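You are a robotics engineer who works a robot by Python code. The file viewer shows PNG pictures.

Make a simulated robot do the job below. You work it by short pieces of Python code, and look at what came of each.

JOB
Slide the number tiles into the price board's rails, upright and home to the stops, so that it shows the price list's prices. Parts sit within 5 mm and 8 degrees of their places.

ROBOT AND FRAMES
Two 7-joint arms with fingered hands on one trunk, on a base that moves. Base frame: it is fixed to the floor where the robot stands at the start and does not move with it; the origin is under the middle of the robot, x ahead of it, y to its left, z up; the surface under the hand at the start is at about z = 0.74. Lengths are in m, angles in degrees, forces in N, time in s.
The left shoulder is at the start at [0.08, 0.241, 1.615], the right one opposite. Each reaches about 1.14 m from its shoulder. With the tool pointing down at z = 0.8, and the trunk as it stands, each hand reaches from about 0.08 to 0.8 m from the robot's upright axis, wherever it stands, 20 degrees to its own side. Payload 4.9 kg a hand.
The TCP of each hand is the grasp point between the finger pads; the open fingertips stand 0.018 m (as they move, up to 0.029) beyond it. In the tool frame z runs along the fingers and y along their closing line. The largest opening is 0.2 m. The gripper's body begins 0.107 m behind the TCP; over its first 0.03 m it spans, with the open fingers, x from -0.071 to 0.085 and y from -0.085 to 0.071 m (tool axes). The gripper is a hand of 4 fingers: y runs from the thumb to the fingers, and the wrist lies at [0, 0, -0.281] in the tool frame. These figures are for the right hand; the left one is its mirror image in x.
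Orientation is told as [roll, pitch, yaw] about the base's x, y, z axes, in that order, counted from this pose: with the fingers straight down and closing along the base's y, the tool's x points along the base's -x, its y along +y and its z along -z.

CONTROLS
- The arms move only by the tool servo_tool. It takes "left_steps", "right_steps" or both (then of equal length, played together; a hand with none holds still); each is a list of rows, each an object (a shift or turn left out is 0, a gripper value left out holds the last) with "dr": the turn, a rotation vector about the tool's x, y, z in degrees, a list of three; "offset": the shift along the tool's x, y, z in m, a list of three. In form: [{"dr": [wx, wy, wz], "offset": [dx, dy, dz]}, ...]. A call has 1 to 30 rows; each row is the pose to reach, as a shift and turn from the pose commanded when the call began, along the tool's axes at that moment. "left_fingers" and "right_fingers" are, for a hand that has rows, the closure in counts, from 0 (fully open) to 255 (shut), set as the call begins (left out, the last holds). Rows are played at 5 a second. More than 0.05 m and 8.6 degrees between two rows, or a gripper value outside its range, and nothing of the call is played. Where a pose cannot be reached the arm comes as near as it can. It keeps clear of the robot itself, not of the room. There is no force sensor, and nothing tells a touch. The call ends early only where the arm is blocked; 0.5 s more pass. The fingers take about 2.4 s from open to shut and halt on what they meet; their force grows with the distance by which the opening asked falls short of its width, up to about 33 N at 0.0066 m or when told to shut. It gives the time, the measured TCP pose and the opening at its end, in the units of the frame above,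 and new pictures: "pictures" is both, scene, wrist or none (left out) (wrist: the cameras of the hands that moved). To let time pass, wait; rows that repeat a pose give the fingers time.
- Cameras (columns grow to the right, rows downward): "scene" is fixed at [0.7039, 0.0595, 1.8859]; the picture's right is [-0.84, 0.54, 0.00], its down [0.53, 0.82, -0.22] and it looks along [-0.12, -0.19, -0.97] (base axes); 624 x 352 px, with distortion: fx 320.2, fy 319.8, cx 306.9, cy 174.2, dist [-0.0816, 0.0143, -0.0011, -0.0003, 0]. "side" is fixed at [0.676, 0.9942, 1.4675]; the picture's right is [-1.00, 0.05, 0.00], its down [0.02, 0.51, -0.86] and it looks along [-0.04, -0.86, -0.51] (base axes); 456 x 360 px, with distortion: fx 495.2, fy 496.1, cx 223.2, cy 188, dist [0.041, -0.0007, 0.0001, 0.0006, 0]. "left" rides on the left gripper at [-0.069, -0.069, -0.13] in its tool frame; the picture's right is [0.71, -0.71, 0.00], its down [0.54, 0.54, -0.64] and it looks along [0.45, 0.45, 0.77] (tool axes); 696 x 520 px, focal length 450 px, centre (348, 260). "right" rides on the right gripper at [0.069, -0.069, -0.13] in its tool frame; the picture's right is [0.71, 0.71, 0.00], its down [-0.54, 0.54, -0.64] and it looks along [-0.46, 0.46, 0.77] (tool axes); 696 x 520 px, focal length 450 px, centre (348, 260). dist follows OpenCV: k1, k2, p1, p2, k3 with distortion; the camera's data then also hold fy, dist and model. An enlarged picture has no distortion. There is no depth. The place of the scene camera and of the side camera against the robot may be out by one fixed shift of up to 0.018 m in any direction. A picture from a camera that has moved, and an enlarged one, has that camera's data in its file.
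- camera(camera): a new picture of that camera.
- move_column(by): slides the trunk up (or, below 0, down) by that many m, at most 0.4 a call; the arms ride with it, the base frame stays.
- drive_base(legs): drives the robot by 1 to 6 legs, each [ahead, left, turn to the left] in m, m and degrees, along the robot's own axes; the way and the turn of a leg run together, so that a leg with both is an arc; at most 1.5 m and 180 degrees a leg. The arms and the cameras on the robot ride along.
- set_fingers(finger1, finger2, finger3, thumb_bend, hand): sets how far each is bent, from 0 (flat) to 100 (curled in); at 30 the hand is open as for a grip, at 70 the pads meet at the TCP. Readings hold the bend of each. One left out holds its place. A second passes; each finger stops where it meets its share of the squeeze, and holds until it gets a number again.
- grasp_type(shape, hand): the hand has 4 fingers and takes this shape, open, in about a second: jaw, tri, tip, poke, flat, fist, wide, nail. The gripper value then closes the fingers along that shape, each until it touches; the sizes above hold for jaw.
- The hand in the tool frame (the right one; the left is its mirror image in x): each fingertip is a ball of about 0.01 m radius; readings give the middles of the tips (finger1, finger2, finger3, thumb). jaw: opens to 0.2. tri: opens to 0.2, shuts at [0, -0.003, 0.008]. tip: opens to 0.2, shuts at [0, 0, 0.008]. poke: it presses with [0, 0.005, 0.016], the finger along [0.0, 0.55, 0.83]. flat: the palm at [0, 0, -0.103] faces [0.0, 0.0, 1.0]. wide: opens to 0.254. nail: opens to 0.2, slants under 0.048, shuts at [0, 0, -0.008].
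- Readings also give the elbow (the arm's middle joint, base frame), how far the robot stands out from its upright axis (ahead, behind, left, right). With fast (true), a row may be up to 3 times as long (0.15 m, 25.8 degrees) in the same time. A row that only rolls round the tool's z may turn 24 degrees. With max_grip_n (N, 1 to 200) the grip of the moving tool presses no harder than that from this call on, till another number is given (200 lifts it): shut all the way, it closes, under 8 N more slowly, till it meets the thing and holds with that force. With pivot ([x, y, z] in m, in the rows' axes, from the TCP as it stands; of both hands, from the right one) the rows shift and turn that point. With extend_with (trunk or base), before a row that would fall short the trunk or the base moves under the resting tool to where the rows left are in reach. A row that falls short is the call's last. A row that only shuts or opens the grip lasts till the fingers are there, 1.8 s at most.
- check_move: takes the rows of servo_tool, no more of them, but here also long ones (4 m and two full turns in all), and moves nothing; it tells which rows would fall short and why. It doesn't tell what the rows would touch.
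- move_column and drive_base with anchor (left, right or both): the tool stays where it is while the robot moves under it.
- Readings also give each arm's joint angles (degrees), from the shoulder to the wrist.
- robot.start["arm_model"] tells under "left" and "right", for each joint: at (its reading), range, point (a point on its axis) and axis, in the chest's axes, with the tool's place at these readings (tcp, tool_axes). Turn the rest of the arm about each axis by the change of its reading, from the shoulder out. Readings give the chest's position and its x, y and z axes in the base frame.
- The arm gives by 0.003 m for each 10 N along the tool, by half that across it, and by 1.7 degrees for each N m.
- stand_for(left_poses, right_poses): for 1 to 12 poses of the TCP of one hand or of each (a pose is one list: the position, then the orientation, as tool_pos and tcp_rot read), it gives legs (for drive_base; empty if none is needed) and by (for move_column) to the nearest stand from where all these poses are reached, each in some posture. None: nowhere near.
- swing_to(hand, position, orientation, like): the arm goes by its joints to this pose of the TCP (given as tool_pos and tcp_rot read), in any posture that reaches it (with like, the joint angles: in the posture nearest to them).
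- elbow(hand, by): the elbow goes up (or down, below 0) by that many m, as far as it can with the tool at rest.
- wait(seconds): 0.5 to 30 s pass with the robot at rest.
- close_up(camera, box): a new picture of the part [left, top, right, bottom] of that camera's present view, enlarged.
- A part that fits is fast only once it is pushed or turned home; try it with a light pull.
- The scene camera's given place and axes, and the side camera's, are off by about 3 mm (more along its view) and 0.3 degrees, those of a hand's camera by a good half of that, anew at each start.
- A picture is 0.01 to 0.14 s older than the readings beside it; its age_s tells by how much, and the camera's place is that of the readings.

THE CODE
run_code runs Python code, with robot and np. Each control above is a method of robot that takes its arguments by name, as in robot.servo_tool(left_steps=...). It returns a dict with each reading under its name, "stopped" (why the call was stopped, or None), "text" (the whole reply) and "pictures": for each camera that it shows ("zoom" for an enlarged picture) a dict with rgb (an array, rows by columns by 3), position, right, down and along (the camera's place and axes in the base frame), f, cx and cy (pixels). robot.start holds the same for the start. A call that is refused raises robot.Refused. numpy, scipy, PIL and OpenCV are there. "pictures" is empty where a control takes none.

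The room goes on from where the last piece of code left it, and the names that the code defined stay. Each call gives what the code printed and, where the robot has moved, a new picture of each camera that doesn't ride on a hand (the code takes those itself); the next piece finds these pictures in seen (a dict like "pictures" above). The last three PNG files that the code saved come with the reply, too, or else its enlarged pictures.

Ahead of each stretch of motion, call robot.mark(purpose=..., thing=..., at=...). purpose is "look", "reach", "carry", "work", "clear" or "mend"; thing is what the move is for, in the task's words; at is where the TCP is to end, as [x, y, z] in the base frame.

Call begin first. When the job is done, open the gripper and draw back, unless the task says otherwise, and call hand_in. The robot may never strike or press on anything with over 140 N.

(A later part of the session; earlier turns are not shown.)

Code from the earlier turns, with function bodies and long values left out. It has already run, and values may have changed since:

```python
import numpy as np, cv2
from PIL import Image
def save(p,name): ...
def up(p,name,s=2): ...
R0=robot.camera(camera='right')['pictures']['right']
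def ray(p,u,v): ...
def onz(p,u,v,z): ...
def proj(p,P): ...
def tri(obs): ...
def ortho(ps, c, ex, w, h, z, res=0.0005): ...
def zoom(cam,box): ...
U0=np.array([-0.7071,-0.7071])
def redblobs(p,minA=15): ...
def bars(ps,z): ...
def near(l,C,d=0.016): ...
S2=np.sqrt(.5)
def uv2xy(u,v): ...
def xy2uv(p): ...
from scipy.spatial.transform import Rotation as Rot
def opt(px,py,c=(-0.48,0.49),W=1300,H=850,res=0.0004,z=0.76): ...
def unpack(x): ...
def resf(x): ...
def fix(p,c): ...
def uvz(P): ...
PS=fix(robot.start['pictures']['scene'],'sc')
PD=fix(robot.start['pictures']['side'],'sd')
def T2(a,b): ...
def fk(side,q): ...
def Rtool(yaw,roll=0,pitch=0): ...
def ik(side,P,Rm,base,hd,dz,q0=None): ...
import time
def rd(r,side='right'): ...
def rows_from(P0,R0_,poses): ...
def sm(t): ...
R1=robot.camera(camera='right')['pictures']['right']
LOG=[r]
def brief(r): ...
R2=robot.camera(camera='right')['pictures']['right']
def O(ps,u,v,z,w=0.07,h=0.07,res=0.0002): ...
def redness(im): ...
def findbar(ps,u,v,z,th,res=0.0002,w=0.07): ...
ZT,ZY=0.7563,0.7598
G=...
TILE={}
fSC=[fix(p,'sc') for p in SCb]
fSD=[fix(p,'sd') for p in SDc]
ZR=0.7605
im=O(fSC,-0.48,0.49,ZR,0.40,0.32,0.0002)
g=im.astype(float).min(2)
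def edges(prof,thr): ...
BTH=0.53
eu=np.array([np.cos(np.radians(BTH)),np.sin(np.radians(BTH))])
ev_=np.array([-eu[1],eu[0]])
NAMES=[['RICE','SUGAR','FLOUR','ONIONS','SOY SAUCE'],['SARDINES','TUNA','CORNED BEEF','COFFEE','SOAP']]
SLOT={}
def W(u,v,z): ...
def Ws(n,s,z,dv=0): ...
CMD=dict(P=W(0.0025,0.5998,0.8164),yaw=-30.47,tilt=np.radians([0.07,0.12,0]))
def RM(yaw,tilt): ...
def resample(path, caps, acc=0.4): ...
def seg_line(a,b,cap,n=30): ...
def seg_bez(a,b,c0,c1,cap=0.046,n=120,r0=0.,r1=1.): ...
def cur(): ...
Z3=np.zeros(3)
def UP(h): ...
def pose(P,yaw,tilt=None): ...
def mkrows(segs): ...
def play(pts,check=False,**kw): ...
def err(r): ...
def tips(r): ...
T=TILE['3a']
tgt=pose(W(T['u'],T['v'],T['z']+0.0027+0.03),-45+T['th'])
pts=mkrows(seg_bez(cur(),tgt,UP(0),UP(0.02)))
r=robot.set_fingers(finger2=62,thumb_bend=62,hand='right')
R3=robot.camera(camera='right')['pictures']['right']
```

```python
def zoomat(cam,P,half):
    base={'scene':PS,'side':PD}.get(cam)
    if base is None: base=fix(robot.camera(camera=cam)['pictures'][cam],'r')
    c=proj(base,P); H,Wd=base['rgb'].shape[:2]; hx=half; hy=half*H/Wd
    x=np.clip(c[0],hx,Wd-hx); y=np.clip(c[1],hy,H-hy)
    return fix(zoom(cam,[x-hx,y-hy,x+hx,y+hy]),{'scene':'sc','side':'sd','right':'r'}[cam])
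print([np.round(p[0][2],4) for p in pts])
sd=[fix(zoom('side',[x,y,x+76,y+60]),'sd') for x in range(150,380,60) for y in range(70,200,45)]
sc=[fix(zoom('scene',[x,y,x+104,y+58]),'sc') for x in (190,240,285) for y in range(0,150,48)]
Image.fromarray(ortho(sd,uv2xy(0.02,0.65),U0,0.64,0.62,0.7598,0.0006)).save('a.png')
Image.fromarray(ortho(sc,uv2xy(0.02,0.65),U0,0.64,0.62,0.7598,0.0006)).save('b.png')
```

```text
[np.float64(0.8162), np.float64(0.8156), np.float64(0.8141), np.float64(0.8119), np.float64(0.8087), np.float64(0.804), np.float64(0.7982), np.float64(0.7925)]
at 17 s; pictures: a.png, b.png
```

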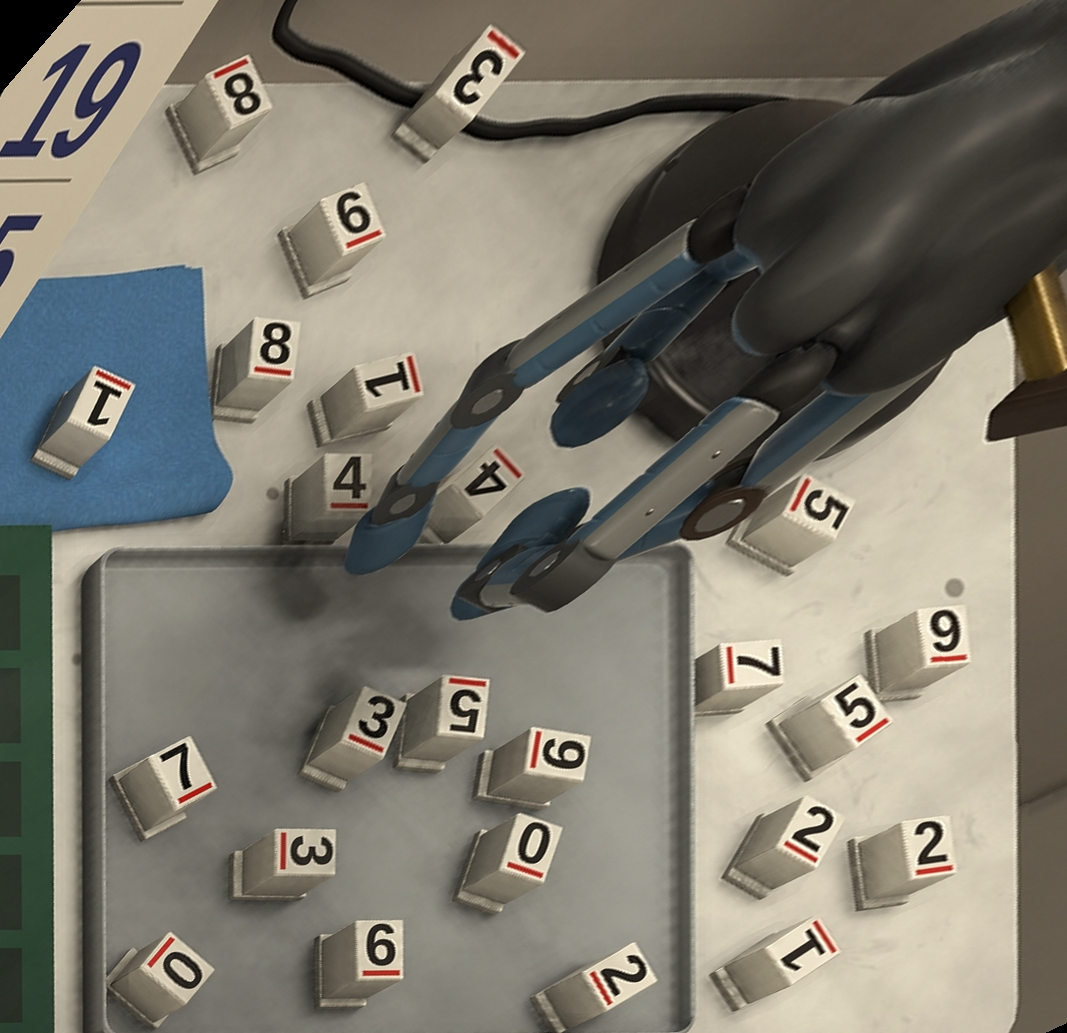

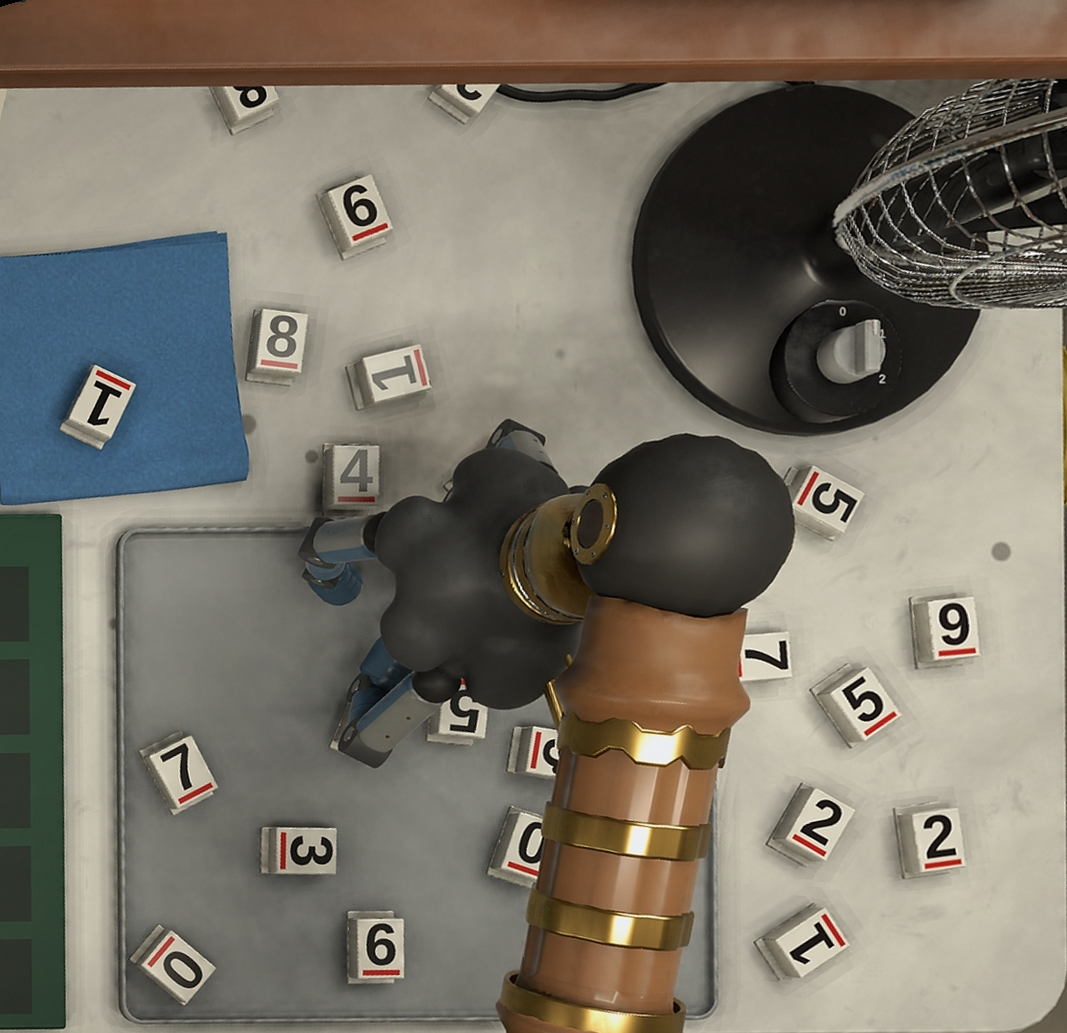

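```python
f=findbar(sd,-0.075,0.527,ZY,-26); print(f)
TILE['3a'].update(u=f['c'][0],v=f['c'][1],th=f['th'])
T=TILE['3a']; tgt=pose(W(T['u'],T['v'],T['z']+0.0027+0.026),-45+T['th'])
pts=mkrows(seg_bez(cur(),tgt,UP(0.005),UP(0.012))); print(len(pts))
robot.mark(purpose='reach',thing='number tile 3 for SOAP, at its new place',at=list(W(T['u'],T['v'],T['z']+0.0027)))
r=play(pts); print(err(r),tips(r))
def hand(box=(232,130,464,304)): return zoom('right',box)
H1=hand(); up(H1,'a.png',1.5)
print(findbar(fix(H1,'r'),T['u'],T['v'],T['z'],T['th'],res=0.0001))
Image.fromarray(O(fix(H1,'r'),T['u'],T['v'],T['z'],0.1,0.1,0.0001)).save('b.png')
up(zoomat('side',CMD['P'],38),'c.png',2)
```

```text
{'c': array([-0.07535283,  0.52748985]), 'bar': array([-0.08095432,  0.51433259]), 'th': np.float64(-23.06107672639959), 'L': np.float64(0.021217279420332642), 'W': np.float64(0.0025296902997007597), 'hi': np.float64(0.45688550199502803)}
4
t18.6 err uvz mm [-0.4 -1.3 -0. ] rot [-0.24 -0.2  -0.24] q [22.5, -9.6, -2.0, 109.7, -0.3, -99.8, -72.8] chest z 1.4872 f2 [0.0002, 0.0288, 0.0081] th [-0.0003, -0.0279, 0.0072] bend [75.0, 62.0, 75.0, 62.0] w 0.0483
{'c': array([-0.07633064,  0.52850196]), 'bar': array([-0.08189562,  0.51532922]), 'th': np.float64(-22.90219716144003), 'L': np.float64(0.022138103960721606), 'W': np.float64(0.0030153225112330945), 'hi': np.float64(0.5579038577960858)}
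at 19 s; pictures: scene, side, a.png, b.png, c.png
```

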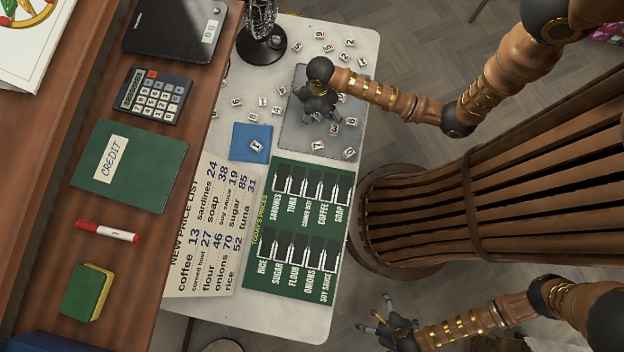

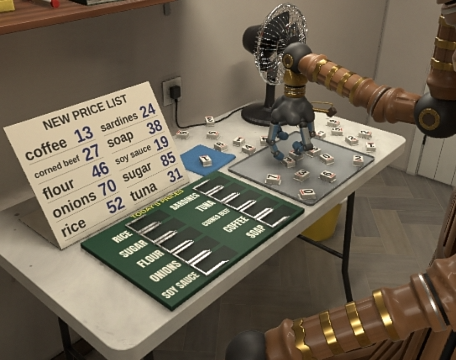

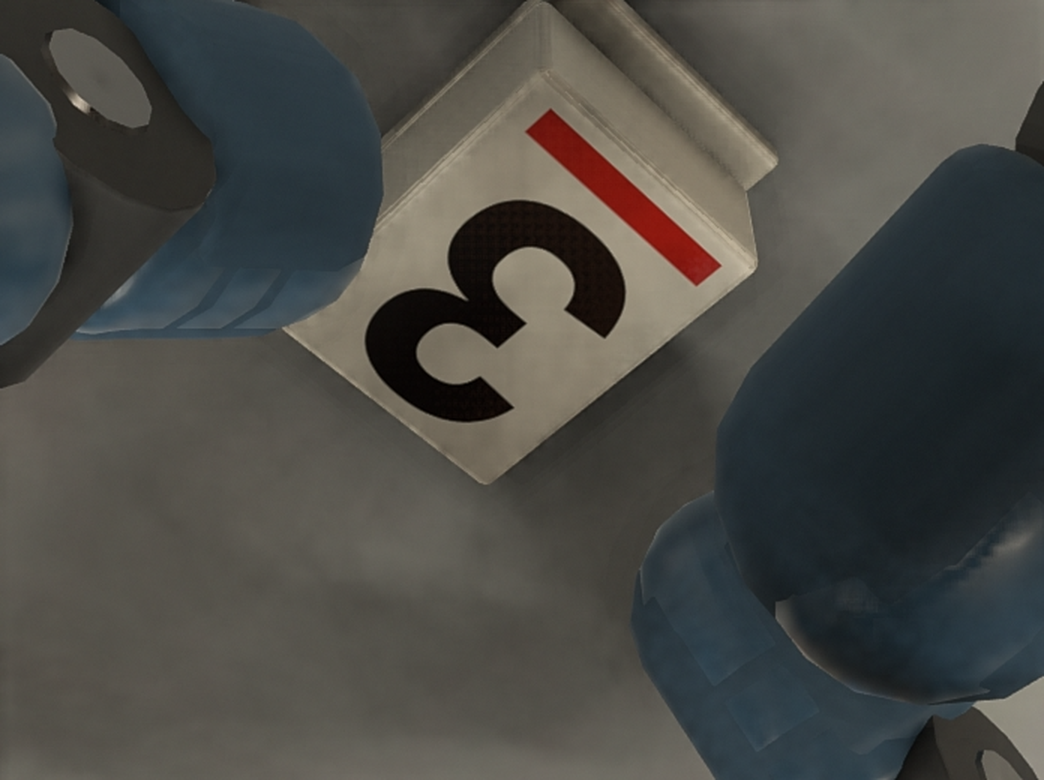

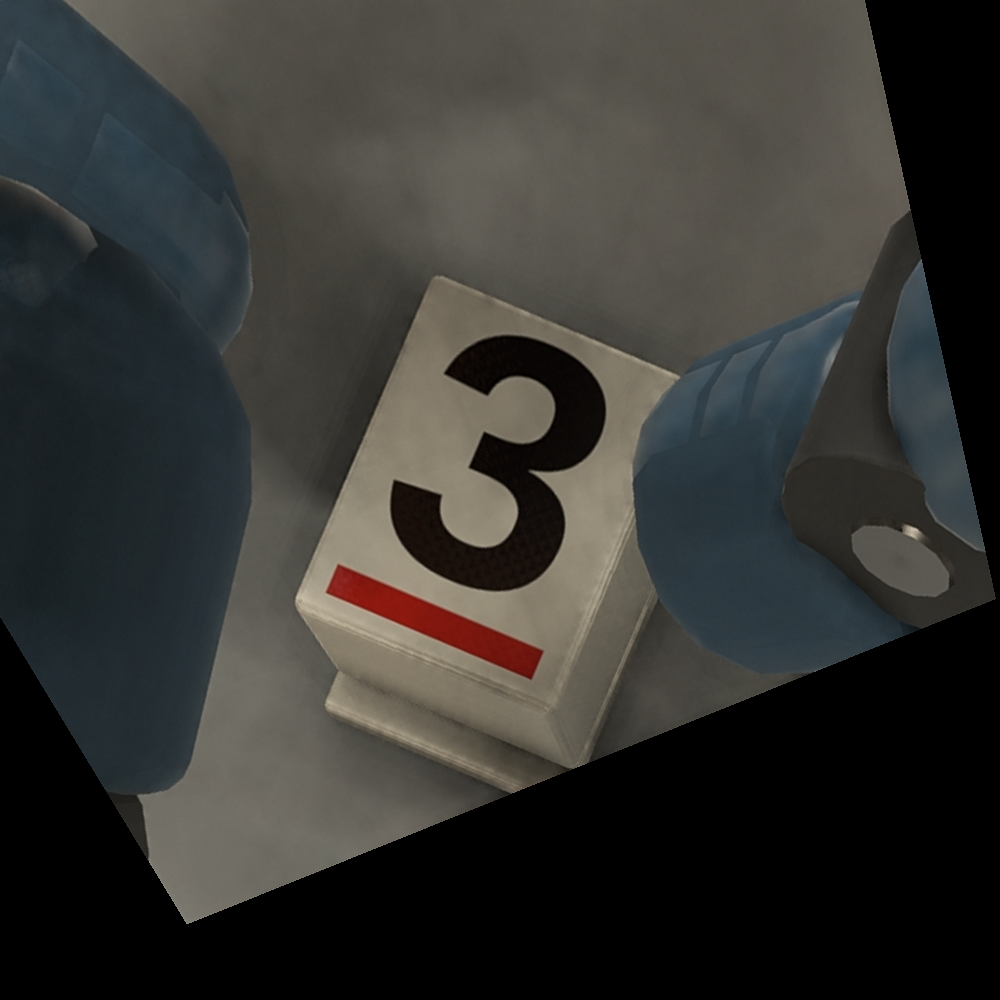

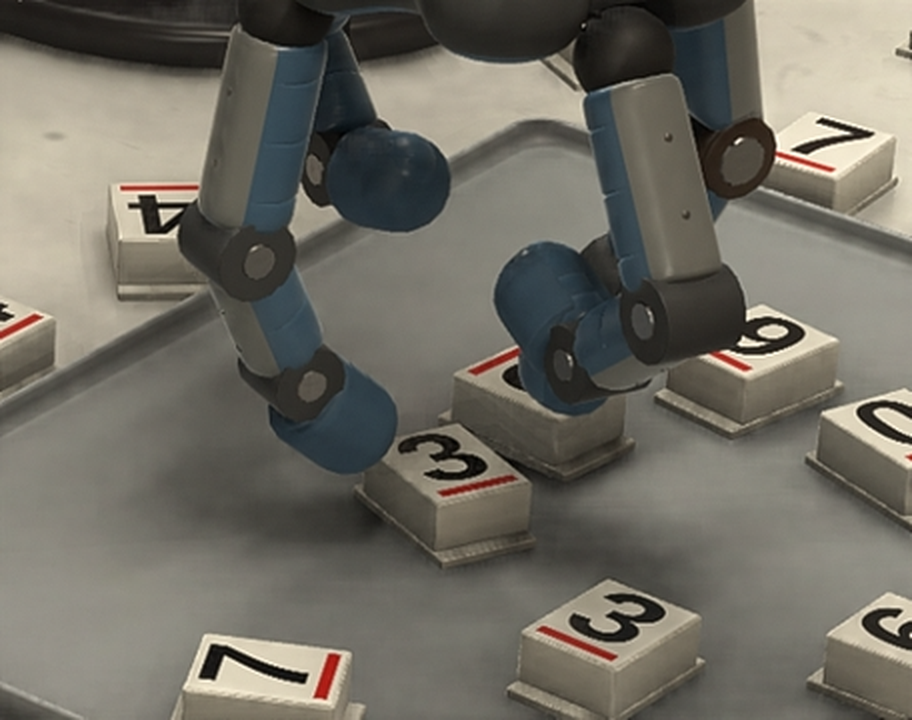

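```python
def camtool(p,r):
    P,Rm=rd(r); Rc=np.array([p['right'],p['down'],p['along']]).T
    return Rm.T@(np.array(p['position'])-P), Rm.T@Rc
for p,rr in ((R0,robot.start),(R1,LOG[0]),(R2,LOG[4]),(R3,LOG[5]),(H1,r)):
    a,b=camtool(p,rr); print(a.round(4),b.T.round(4).tolist())
print(robot.camera(camera='right').keys())
print({k:v for k,v in H1.items() if k!='rgb'})
```

```text
[ 0.0698 -0.0683 -0.1284] [[0.7046, 0.7096, -0.0014], [-0.5443, 0.5393, -0.6425], [-0.4552, 0.4535, 0.7663]]
[ 0.0688 -0.0676 -0.128 ] [[0.7062, 0.708, 0.0013], [-0.5415, 0.5413, -0.6432], [-0.4561, 0.4536, 0.7656]]
[ 0.0694 -0.0694 -0.1287] [[0.7085, 0.7058, 0.0003], [-0.5407, 0.543, -0.6424], [-0.4536, 0.455, 0.7663]]
[ 0.0697 -0.0677 -0.1266] [[0.7089, 0.7053, 0.0015], [-0.5385, 0.5425, -0.6448], [-0.4555, 0.4562, 0.7644]]
[ 0.0694 -0.0691 -0.1299] [[0.7088, 0.7054, 0.0018], [-0.5409, 0.5451, -0.6405], [-0.4529, 0.453, 0.7679]]
dict_keys(['stopped', 'text', 'taken', 'pictures'])
{'position': array([ 0.3353, -0.279 ,  0.9179]), 'right': array([ 0.3933,  0.9194, -0.0043]), 'down': array([ 0.7042, -0.2983,  0.6443]), 'along': array([ 0.5911, -0.2565, -0.7647]), 'f': 1343.9, 'cx': 348.0, 'cy': 388.5, 'age_s': 0.021}
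at 19 s; pictures: none, as the robot has not moved
```

```python
MT=np.array([0.0692,-0.0688,-0.1288]); s40,c40=np.sin(np.radians(40)),np.cos(np.radians(40))
MR=np.array([[S2,S2,0],[-c40*S2,c40*S2,-s40],[-s40*S2,s40*S2,c40]]).T
def hc(p,ps=None):
    P,y,t=ps or cur(); Rm=RM(y,t); q=dict(p); q['position']=P+Rm@MT; A=Rm@MR
    q['right'],q['down'],q['along']=A[:,0],A[:,1],A[:,2]; return q
def hand(box=(216,100,480,297)): return hc(zoom('right',box))
H1=hand(); f=findbar(H1,T['u'],T['v'],T['z'],T['th'],res=0.0001); print(f)
HP=[('3a hover',H1,cur(),f)]
tgt=pose(W(f['c'][0],f['c'][1],T['z']+0.0027+0.0005),-45+f['th'])
pts=mkrows(seg_line(cur(),tgt,0.01)); print(len(pts))
r=play(pts); print(err(r),tips(r))
H2=hand(); f2=findbar(H2,T['u'],T['v'],T['z'],T['th'],res=0.0001); print(f2); HP.append(('3a down',H2,cur(),f2))
up(H2,'a.png',1.5)
up(zoomat('side',CMD['P'],38),'c.png',2)
```

```text
{'c': array([-0.07491567,  0.52841864]), 'bar': array([-0.08046039,  0.51523736]), 'th': np.float64(-22.814114243990986), 'L': np.float64(0.021681329718807686), 'W': np.float64(0.002929733175062007), 'hi': np.float64(0.5559471056680811)}
4
t19.8 err uvz mm [ 0.  -1.3  0.4] rot [-0.19 -0.08  0.01] q [22.3, -9.5, -1.8, 106.1, -0.3, -96.3, -73.3] chest z 1.4857 f2 [0.0002, 0.0288, 0.0081] th [-0.0003, -0.0279, 0.0072] bend [75.0, 62.0, 75.0, 62.0] w 0.0483
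{'c': array([-0.07369372,  0.52769389]), 'bar': array([-0.07935808,  0.51456358]), 'th': np.float64(-23.335171627779403), 'L': np.float64(0.01969190957871045), 'W': np.float64(0.0029603971413317133), 'hi': np.float64(0.542947980966159)}
at 20 s; pictures: scene, side, a.png, c.png
```

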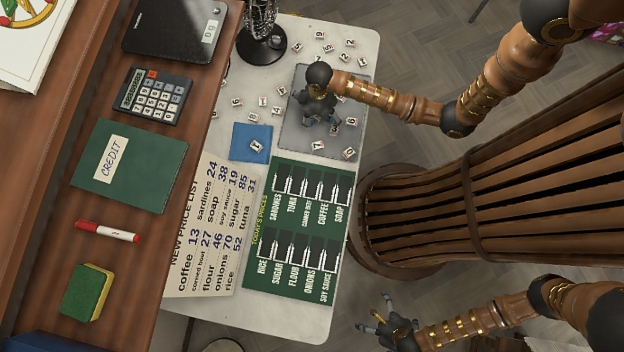

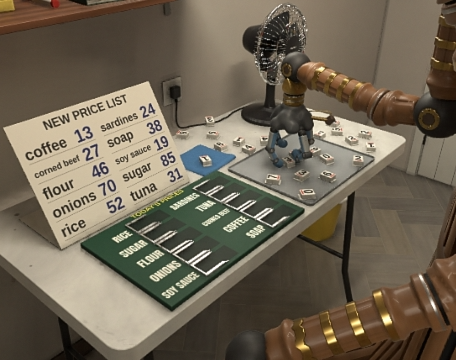

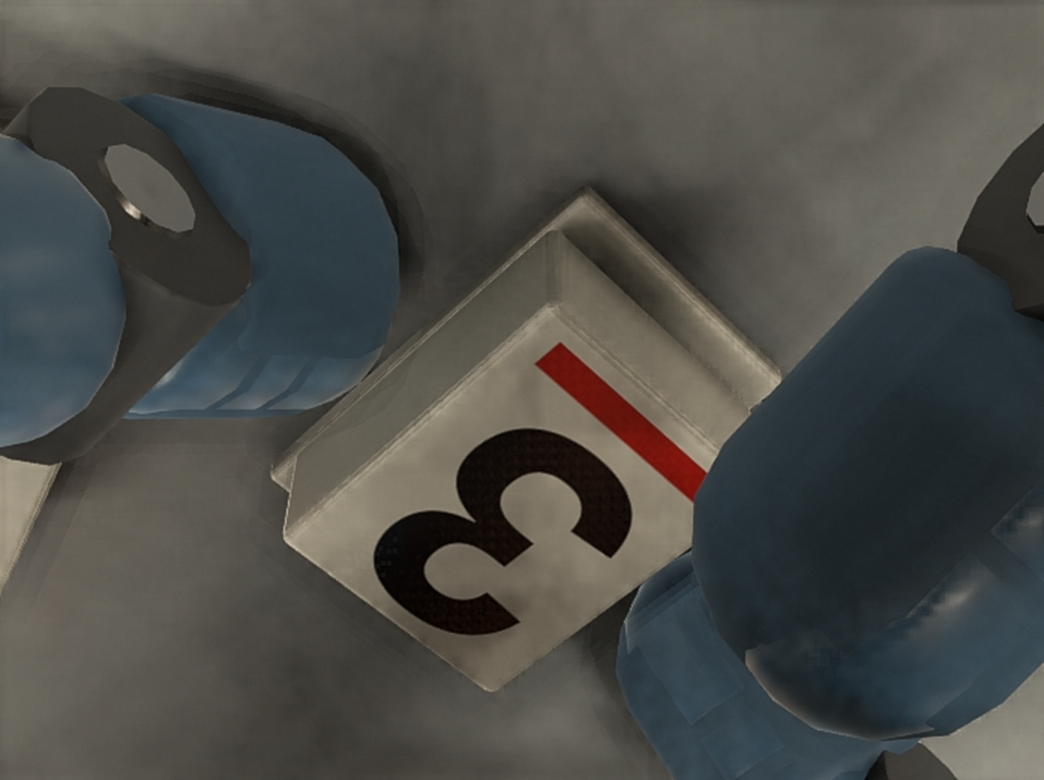

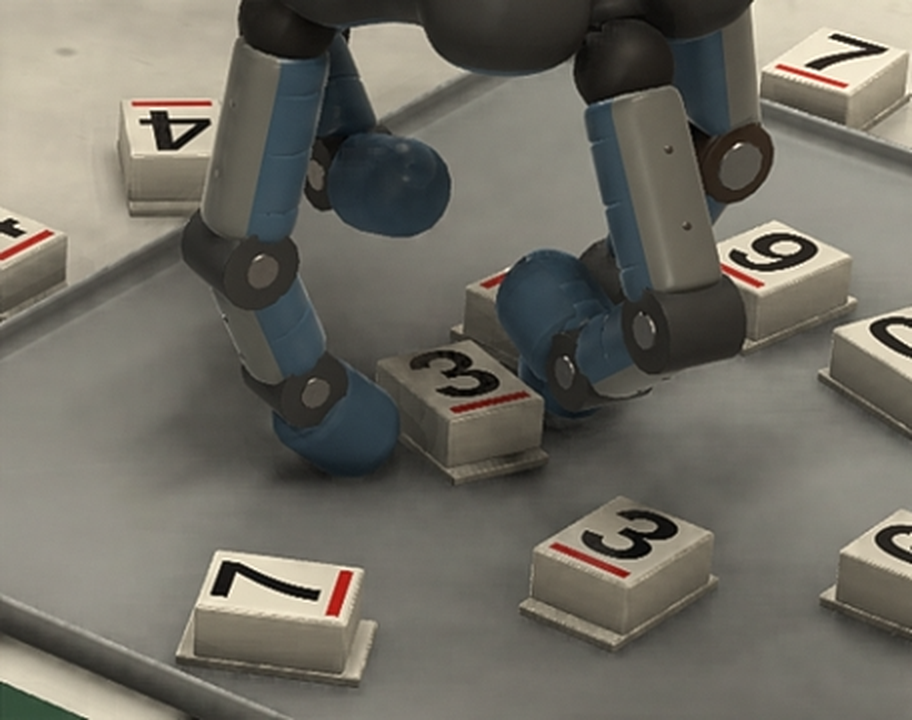

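```python
def overlay_tips(p,r,s,ps=None,rad=0.01):
    P,y,t=ps or cur(); Rm=RM(y,t); im=cv2.resize(np.asarray(p['rgb']).astype(np.uint8),None,fx=s,fy=s,interpolation=cv2.INTER_CUBIC)
    im=(255*(im/255.)**0.7).astype(np.uint8)
    for tp in r['right_fingertips']:
        C=P+Rm@np.array(tp); d=C-p['position']; d/=np.linalg.norm(d); a=np.cross(d,[0,0,1]); a/=np.linalg.norm(a); b=np.cross(d,a)
        for an in np.linspace(0,2*np.pi,60):
            q=(proj(p,C+rad*(a*np.cos(an)+b*np.sin(an)))+0.5)*s-0.5; cv2.circle(im,(int(round(q[0])),int(round(q[1]))),1,(255,255,0),-1)
    return im
Image.fromarray(overlay_tips(hand((180,110,520,364)),r,1.6)).save('a.png')
Image.fromarray(overlay_tips(zoomat('side',CMD['P'],38),r,2.5)).save('b.png')
Image.fromarray(overlay_tips(zoomat('scene',CMD['P'],52),r,2)).save('c.png')
```

```text
at 20 s; pictures: a.png, b.png, c.png
```

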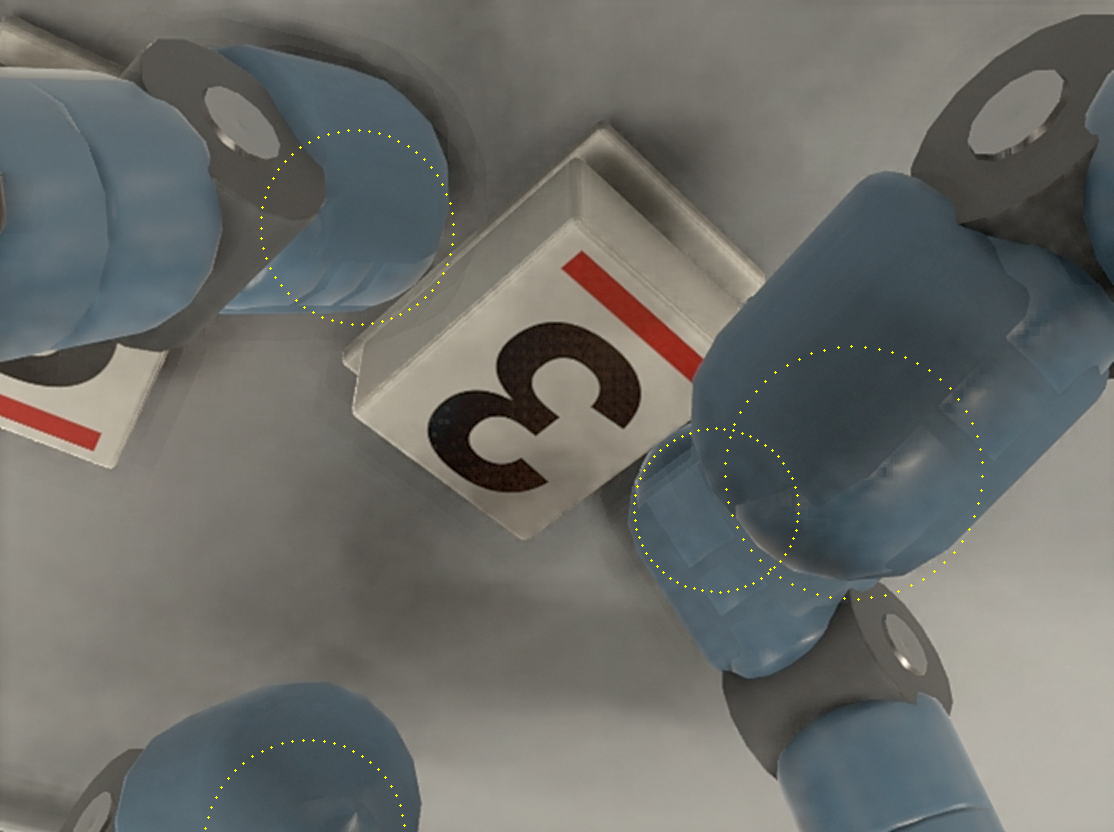

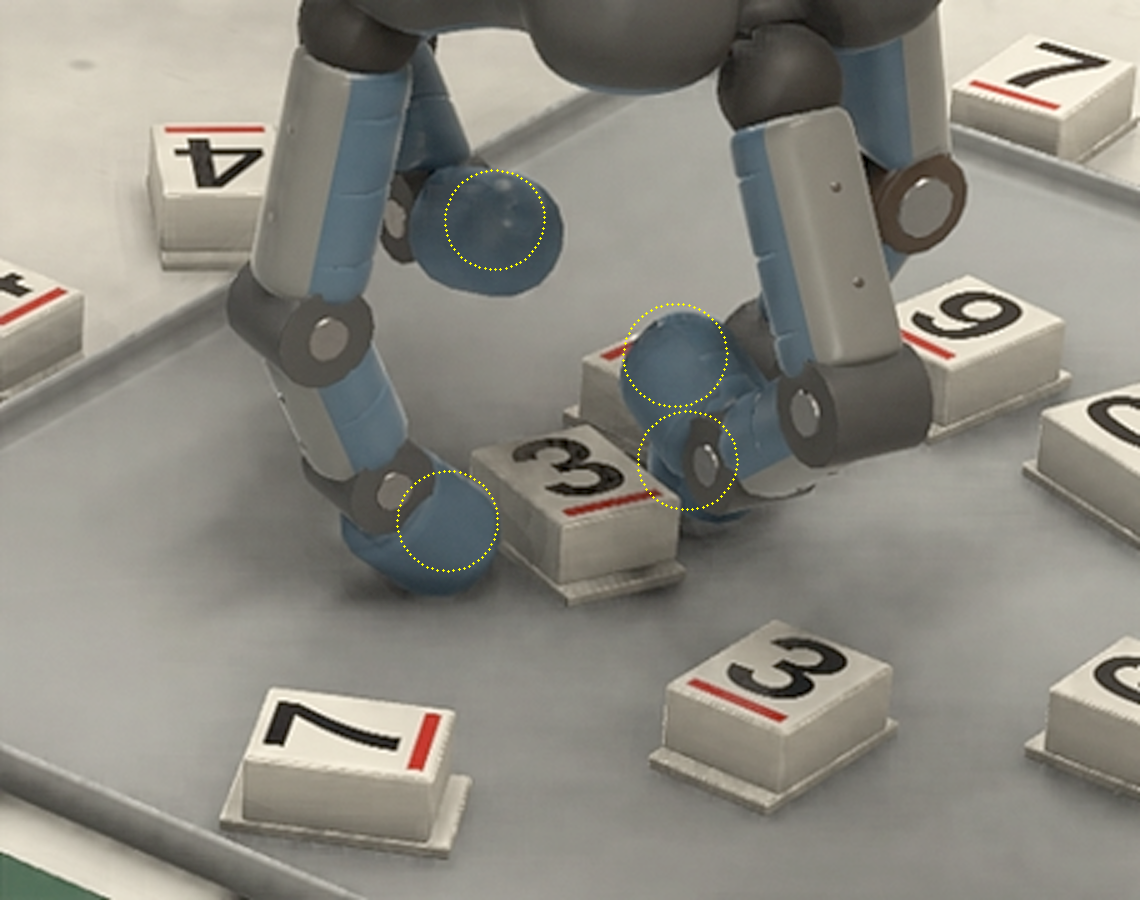

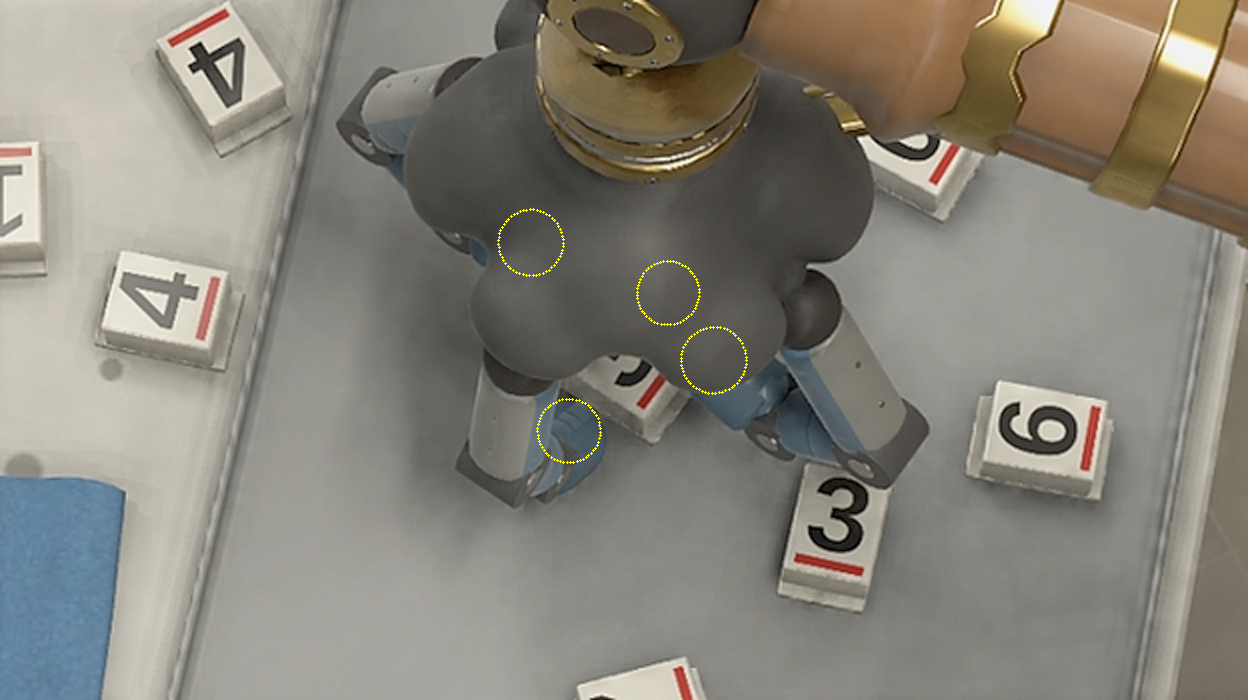

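```python
TG=np.stack(np.meshgrid(np.arange(-0.0128,0.01281,0.00016),np.arange(0.0168,-0.01681,-0.00016)),-1)  # (right, up) on the face
def tileR(th,tilt=None):
    a=np.radians(th); rt=np.r_[uv2xy(np.cos(a),np.sin(a)),0]; upv=np.r_[uv2xy(-np.sin(a),np.cos(a)),0]
    M=np.c_[rt,upv,[0,0,1]]
    return M if tilt is None else M@Rot.from_rotvec(tilt).as_matrix()
def sample(p,im,C,M):
    uv=proj(p,C+TG[...,:1]*M[:,0]+TG[...,1:]*M[:,1]).astype(np.float32)
    return cv2.remap(im,uv[...,0],uv[...,1],cv2.INTER_LINEAR,borderValue=(0,0,200))
def feat(im):
    g=im[...,1]; wht=np.percentile(g,75); return g
def occl(im,k=9):
    b=((im[...,2]-im[...,0])>6)|(((im[...,2]-im[...,0])>2)&(im[...,1]<60))
    b=cv2.morphologyEx(b.astype(np.uint8),cv2.MORPH_OPEN,np.ones((5,5),np.uint8))
    return cv2.dilate(b,np.ones((2*k+1,2*k+1),np.uint8))>0
def flat(g,m):
    w=cv2.blur(cv2.dilate(np.where(m,g,0).astype(np.float32),np.ones((45,45),np.uint8)),(31,31)); return np.clip(g/np.maximum(w,20),0,1.2)
def template(p,u,v,z,th):
    im=cv2.GaussianBlur(np.asarray(p['rgb']).astype(np.float32),(0,0),1.2); s=sample(p,im,W(u,v,z),tileR(th)); m=~occl(s)
    return flat(s[...,1],m),m
def track(p,tpl,u,v,z,th,freez=True,tilt=False,tl0=(0,0)):
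    x=np.array([u*1000,v*1000,z*1000,th,tl0[0],tl0[1]],float); idx=[0,1,3]+([2] if freez else [])+([4,5] if tilt else [])
    im=cv2.GaussianBlur(np.asarray(p['rgb']).astype(np.float32),(0,0),1.0)
    def smp(x): return sample(p,im,W(x[0]/1000,x[1]/1000,x[2]/1000),tileR(x[3],np.radians([x[4],x[5],0])))
    for sg in (8,4,2,1):
        s=smp(x); m=~occl(s,6+int(sg))&tpl[1]; w=cv2.blur(cv2.dilate(np.where(m,s[...,1],0).astype(np.float32),np.ones((45,45),np.uint8)),(31,31))
        tb=cv2.GaussianBlur(tpl[0],(0,0),sg)[m]; ii=idx if sg<=4 else [0,1,3]
        def f(y):
            xx=x.copy(); xx[ii]=y; g=cv2.GaussianBlur(smp(xx)[...,1]/np.maximum(w,20),(0,0),sg)[m]
            g=(g-g.mean())/g.std()*tb.std()+tb.mean(); return (g-tb)[::3]
        for it in range(8):
            y=x[ii].copy(); r0=f(y); J=np.stack([(f(y+0.1*e)-f(y-0.1*e))/0.2 for e in np.eye(len(y))],1)
            ww=1/np.sqrt(1+(r0/0.1)**2); dx=np.linalg.lstsq(J*ww[:,None],-r0*ww,rcond=None)[0]; x[ii]=y+np.clip(dx,-2,2)
            if abs(dx).max()<0.01: break
    return dict(u=x[0]/1000,v=x[1]/1000,z=x[2]/1000,th=x[3],tilt=x[4:6].round(2),rms=float(np.sqrt(np.mean(r0**2))),vis=float(m.mean()))
def show(d): return ' '.join(f"{k}={d[k]*1000:.2f}" for k in 'uvz')+f" th={d['th']:.2f} tilt={d['tilt']} rms={d['rms']:.3f} vis={d['vis']:.2f}"
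t0=time.time()
for zz in (0.7598,0.7578):
    f=findbar(H1,T['u'],T['v'],zz,T['th'],res=0.0001); tp=template(H1,*f['c'],zz,f['th']); print('hover',f['c']*1000,zz,f['th'],f['L'])
    print(show(track(H2,tp,*f['c'],zz,f['th'])))
    print(show(track(H2,tp,*f['c'],zz,f['th'],tilt=True)))
print(time.time()-t0)
Image.fromarray((np.clip(tp[0]*tp[1],0,1)*255).astype(np.uint8)).resize((483,633)).save('a.png')
```

```text
hover [-74.91566729 528.41864069] 0.7598 -22.814114243990986 0.021681329718807686
u=-74.73 v=528.13 z=759.75 th=-22.92 tilt=[0. 0.] rms=0.041 vis=0.93
u=-74.73 v=528.13 z=759.75 th=-22.93 tilt=[ 0.   -0.01] rms=0.041 vis=0.93
hover [-75.44223054 529.416909  ] 0.7578 -22.809390046230135 0.021956786036444922
u=-75.26 v=529.11 z=758.09 th=-22.94 tilt=[0. 0.] rms=0.043 vis=0.94
u=-75.26 v=529.11 z=758.08 th=-22.95 tilt=[ 0.02 -0.05] rms=0.043 vis=0.94
1.8420867919921875
at 20 s; pictures: a.png
```

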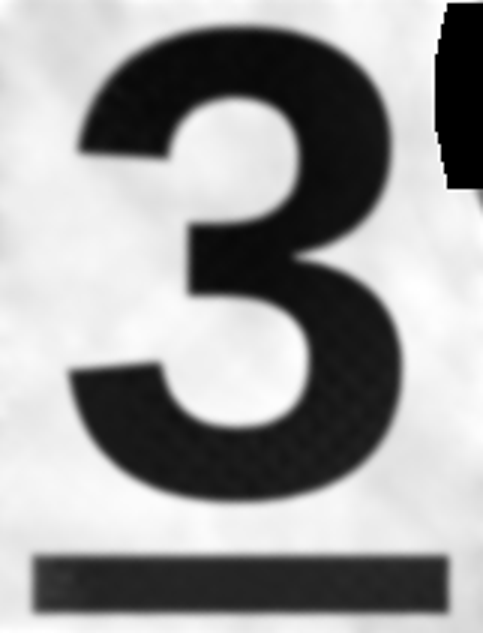

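```python
f=findbar(H1,T['u'],T['v'],ZY,T['th'],res=0.0001); tp=template(H1,*f['c'],ZY,f['th'])
def intool(d,ps=None):
    P,y,t=ps or cur(); Rm=RM(y,t); return Rm.T@(W(d['u'],d['v'],d['z'])-P)
a=cur(); r=play([pose(a[0]+UP(-0.001),a[1])],max_grip_n=12); print(err(r),tips(r))
H=hand(); d=track(H,tp,*f['c'],ZY,f['th'],tilt=True); print(show(d),intool(d)*1000)
r=robot.set_fingers(finger2=66,thumb_bend=66,hand='right'); print(err(r),tips(r))
H=hand(); d=track(H,tp,*f['c'],ZY,f['th'],tilt=True); print(show(d),intool(d)*1000)
up(H,'a.png',1.5); up(zoomat('side',CMD['P'],38),'c.png',2)
```

```text
t20.5 err uvz mm [-1.  -0.2  1.8] rot [-0.15 -0.17  0.01] q [22.3, -9.5, -1.8, 106.0, -0.2, -96.3, -73.3] chest z 1.4857 f2 [0.0002, 0.0288, 0.0081] th [0.0003, -0.0251, 0.0041] bend [75.0, 62.0, 75.0, 63.0] w 0.0448
u=-74.31 v=527.78 z=758.86 th=-22.99 tilt=[ 0.03 -0.11] rms=0.049 vis=0.93 [ 0.35794787 -0.80689653  3.1399143 ]
t21.8 err uvz mm [-1.7 -0.1  2.5] rot [-0.2  -0.3  -0.09] q [22.3, -9.5, -1.8, 106.1, -0.1, -96.3, -73.3] chest z 1.4857 f2 [0.0001, 0.0266, 0.009] th [-0.0002, -0.0177, 0.0068] bend [75.0, 63.0, 75.0, 68.0] w 0.0449
u=-77.96 v=529.18 z=757.96 th=-22.91 tilt=[-0.08 -1.43] rms=0.051 vis=0.89 [0.47650488 3.09737143 4.03680949]
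at 22 s; pictures: scene, side, a.png, c.png
```

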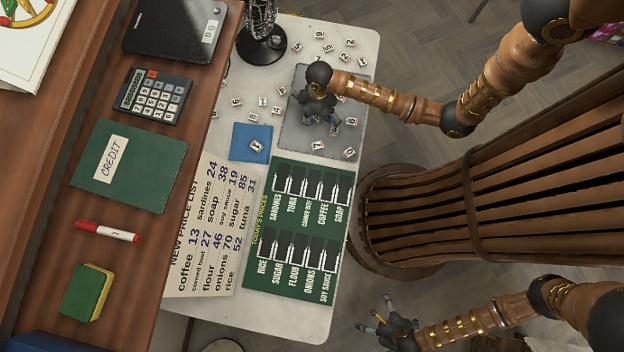

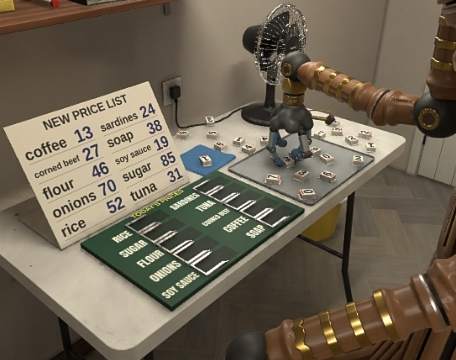

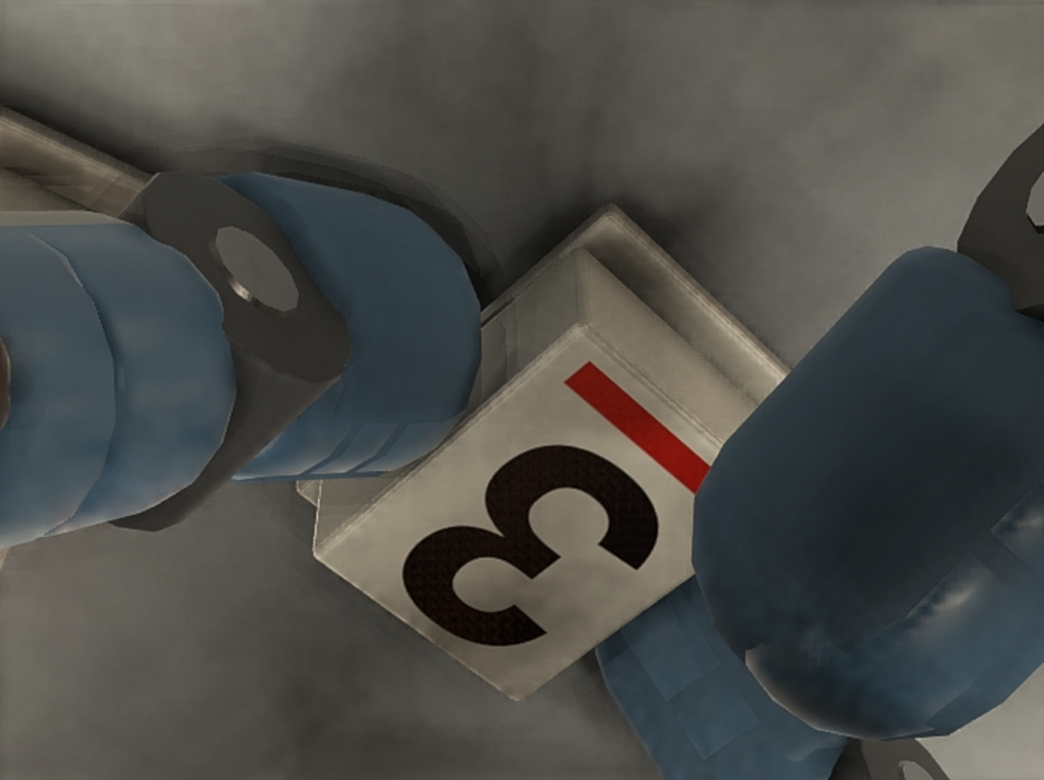

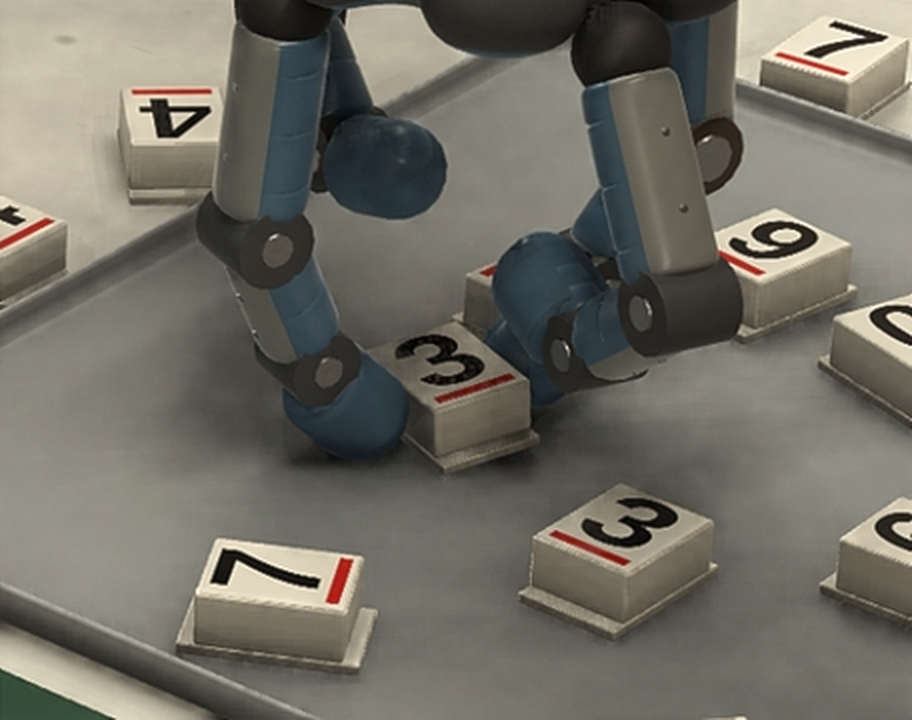

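```python
def arc(tgt,up0=0.02,dn1=0.0,h0=0.05,h1=0.04,slow=0.012,r0=0.,r1=1.):
    a=cur(); a1=(a[0]+UP(up0),a[1],a[2]); b1=(tgt[0]+UP(dn1),tgt[1],tgt[2]); s=[]
    if up0>0: s+=seg_line(a,a1,slow)
    s+=seg_bez(a1,b1,UP(h0),UP(h1),r0=r0,r1=r1)
    if dn1>0: s+=seg_line(b1,tgt,slow)
    return s
tgt=pose(Ws('SOAP',0.092,0.7727+0.010),-45+BTH)
pts=mkrows(arc(tgt,up0=0.022,dn1=0.008,h0=0.035,h1=0.03)); print(len(pts),[round(p[0][2],3) for p in pts])
robot.mark(purpose='carry',thing='number tile 3 into the SOAP rails',at=list(Ws('SOAP',0.042,0.7727)))
r=play(pts); print(err(r),tips(r))
H=hand(); P=CMD['P']; uv=xy2uv(P); d=track(H,tp,uv[0]-0.002,uv[1],P[2]-0.003,BTH,tilt=True); print(show(d),intool(d)*1000)
HF=hc(robot.camera(camera='right')['pictures']['right'])
up(HF,'a.png',1.5); up(H,'b.png',1.5); up(zoomat('side',CMD['P'],38),'c.png',2)
```

```text
11 [np.float64(0.77), np.float64(0.781), np.float64(0.794), np.float64(0.804), np.float64(0.809), np.float64(0.812), np.float64(0.811), np.float64(0.808), np.float64(0.802), np.float64(0.79), np.float64(0.783)]
t25.7 err uvz mm [-1.9 -0.  -3.1] rot [0.21 0.07 0.17] q [7.2, -23.5, -20.7, 118.2, -7.9, -96.1, -65.2] chest z 1.4855 f2 [-0.0016, 0.0291, 0.0119] th [-0.0001, -0.0151, 0.0043] bend [75.0, 61.0, 75.0, 66.0] w 0.0417
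u=-299.74 v=374.05 z=778.01 th=-1.71 tilt=[  0.53 -15.48] rms=0.049 vis=0.80 [-0.23244979  7.11729741  4.69433791]
at 26 s; pictures: scene, side, a.png, b.png, c.png
```

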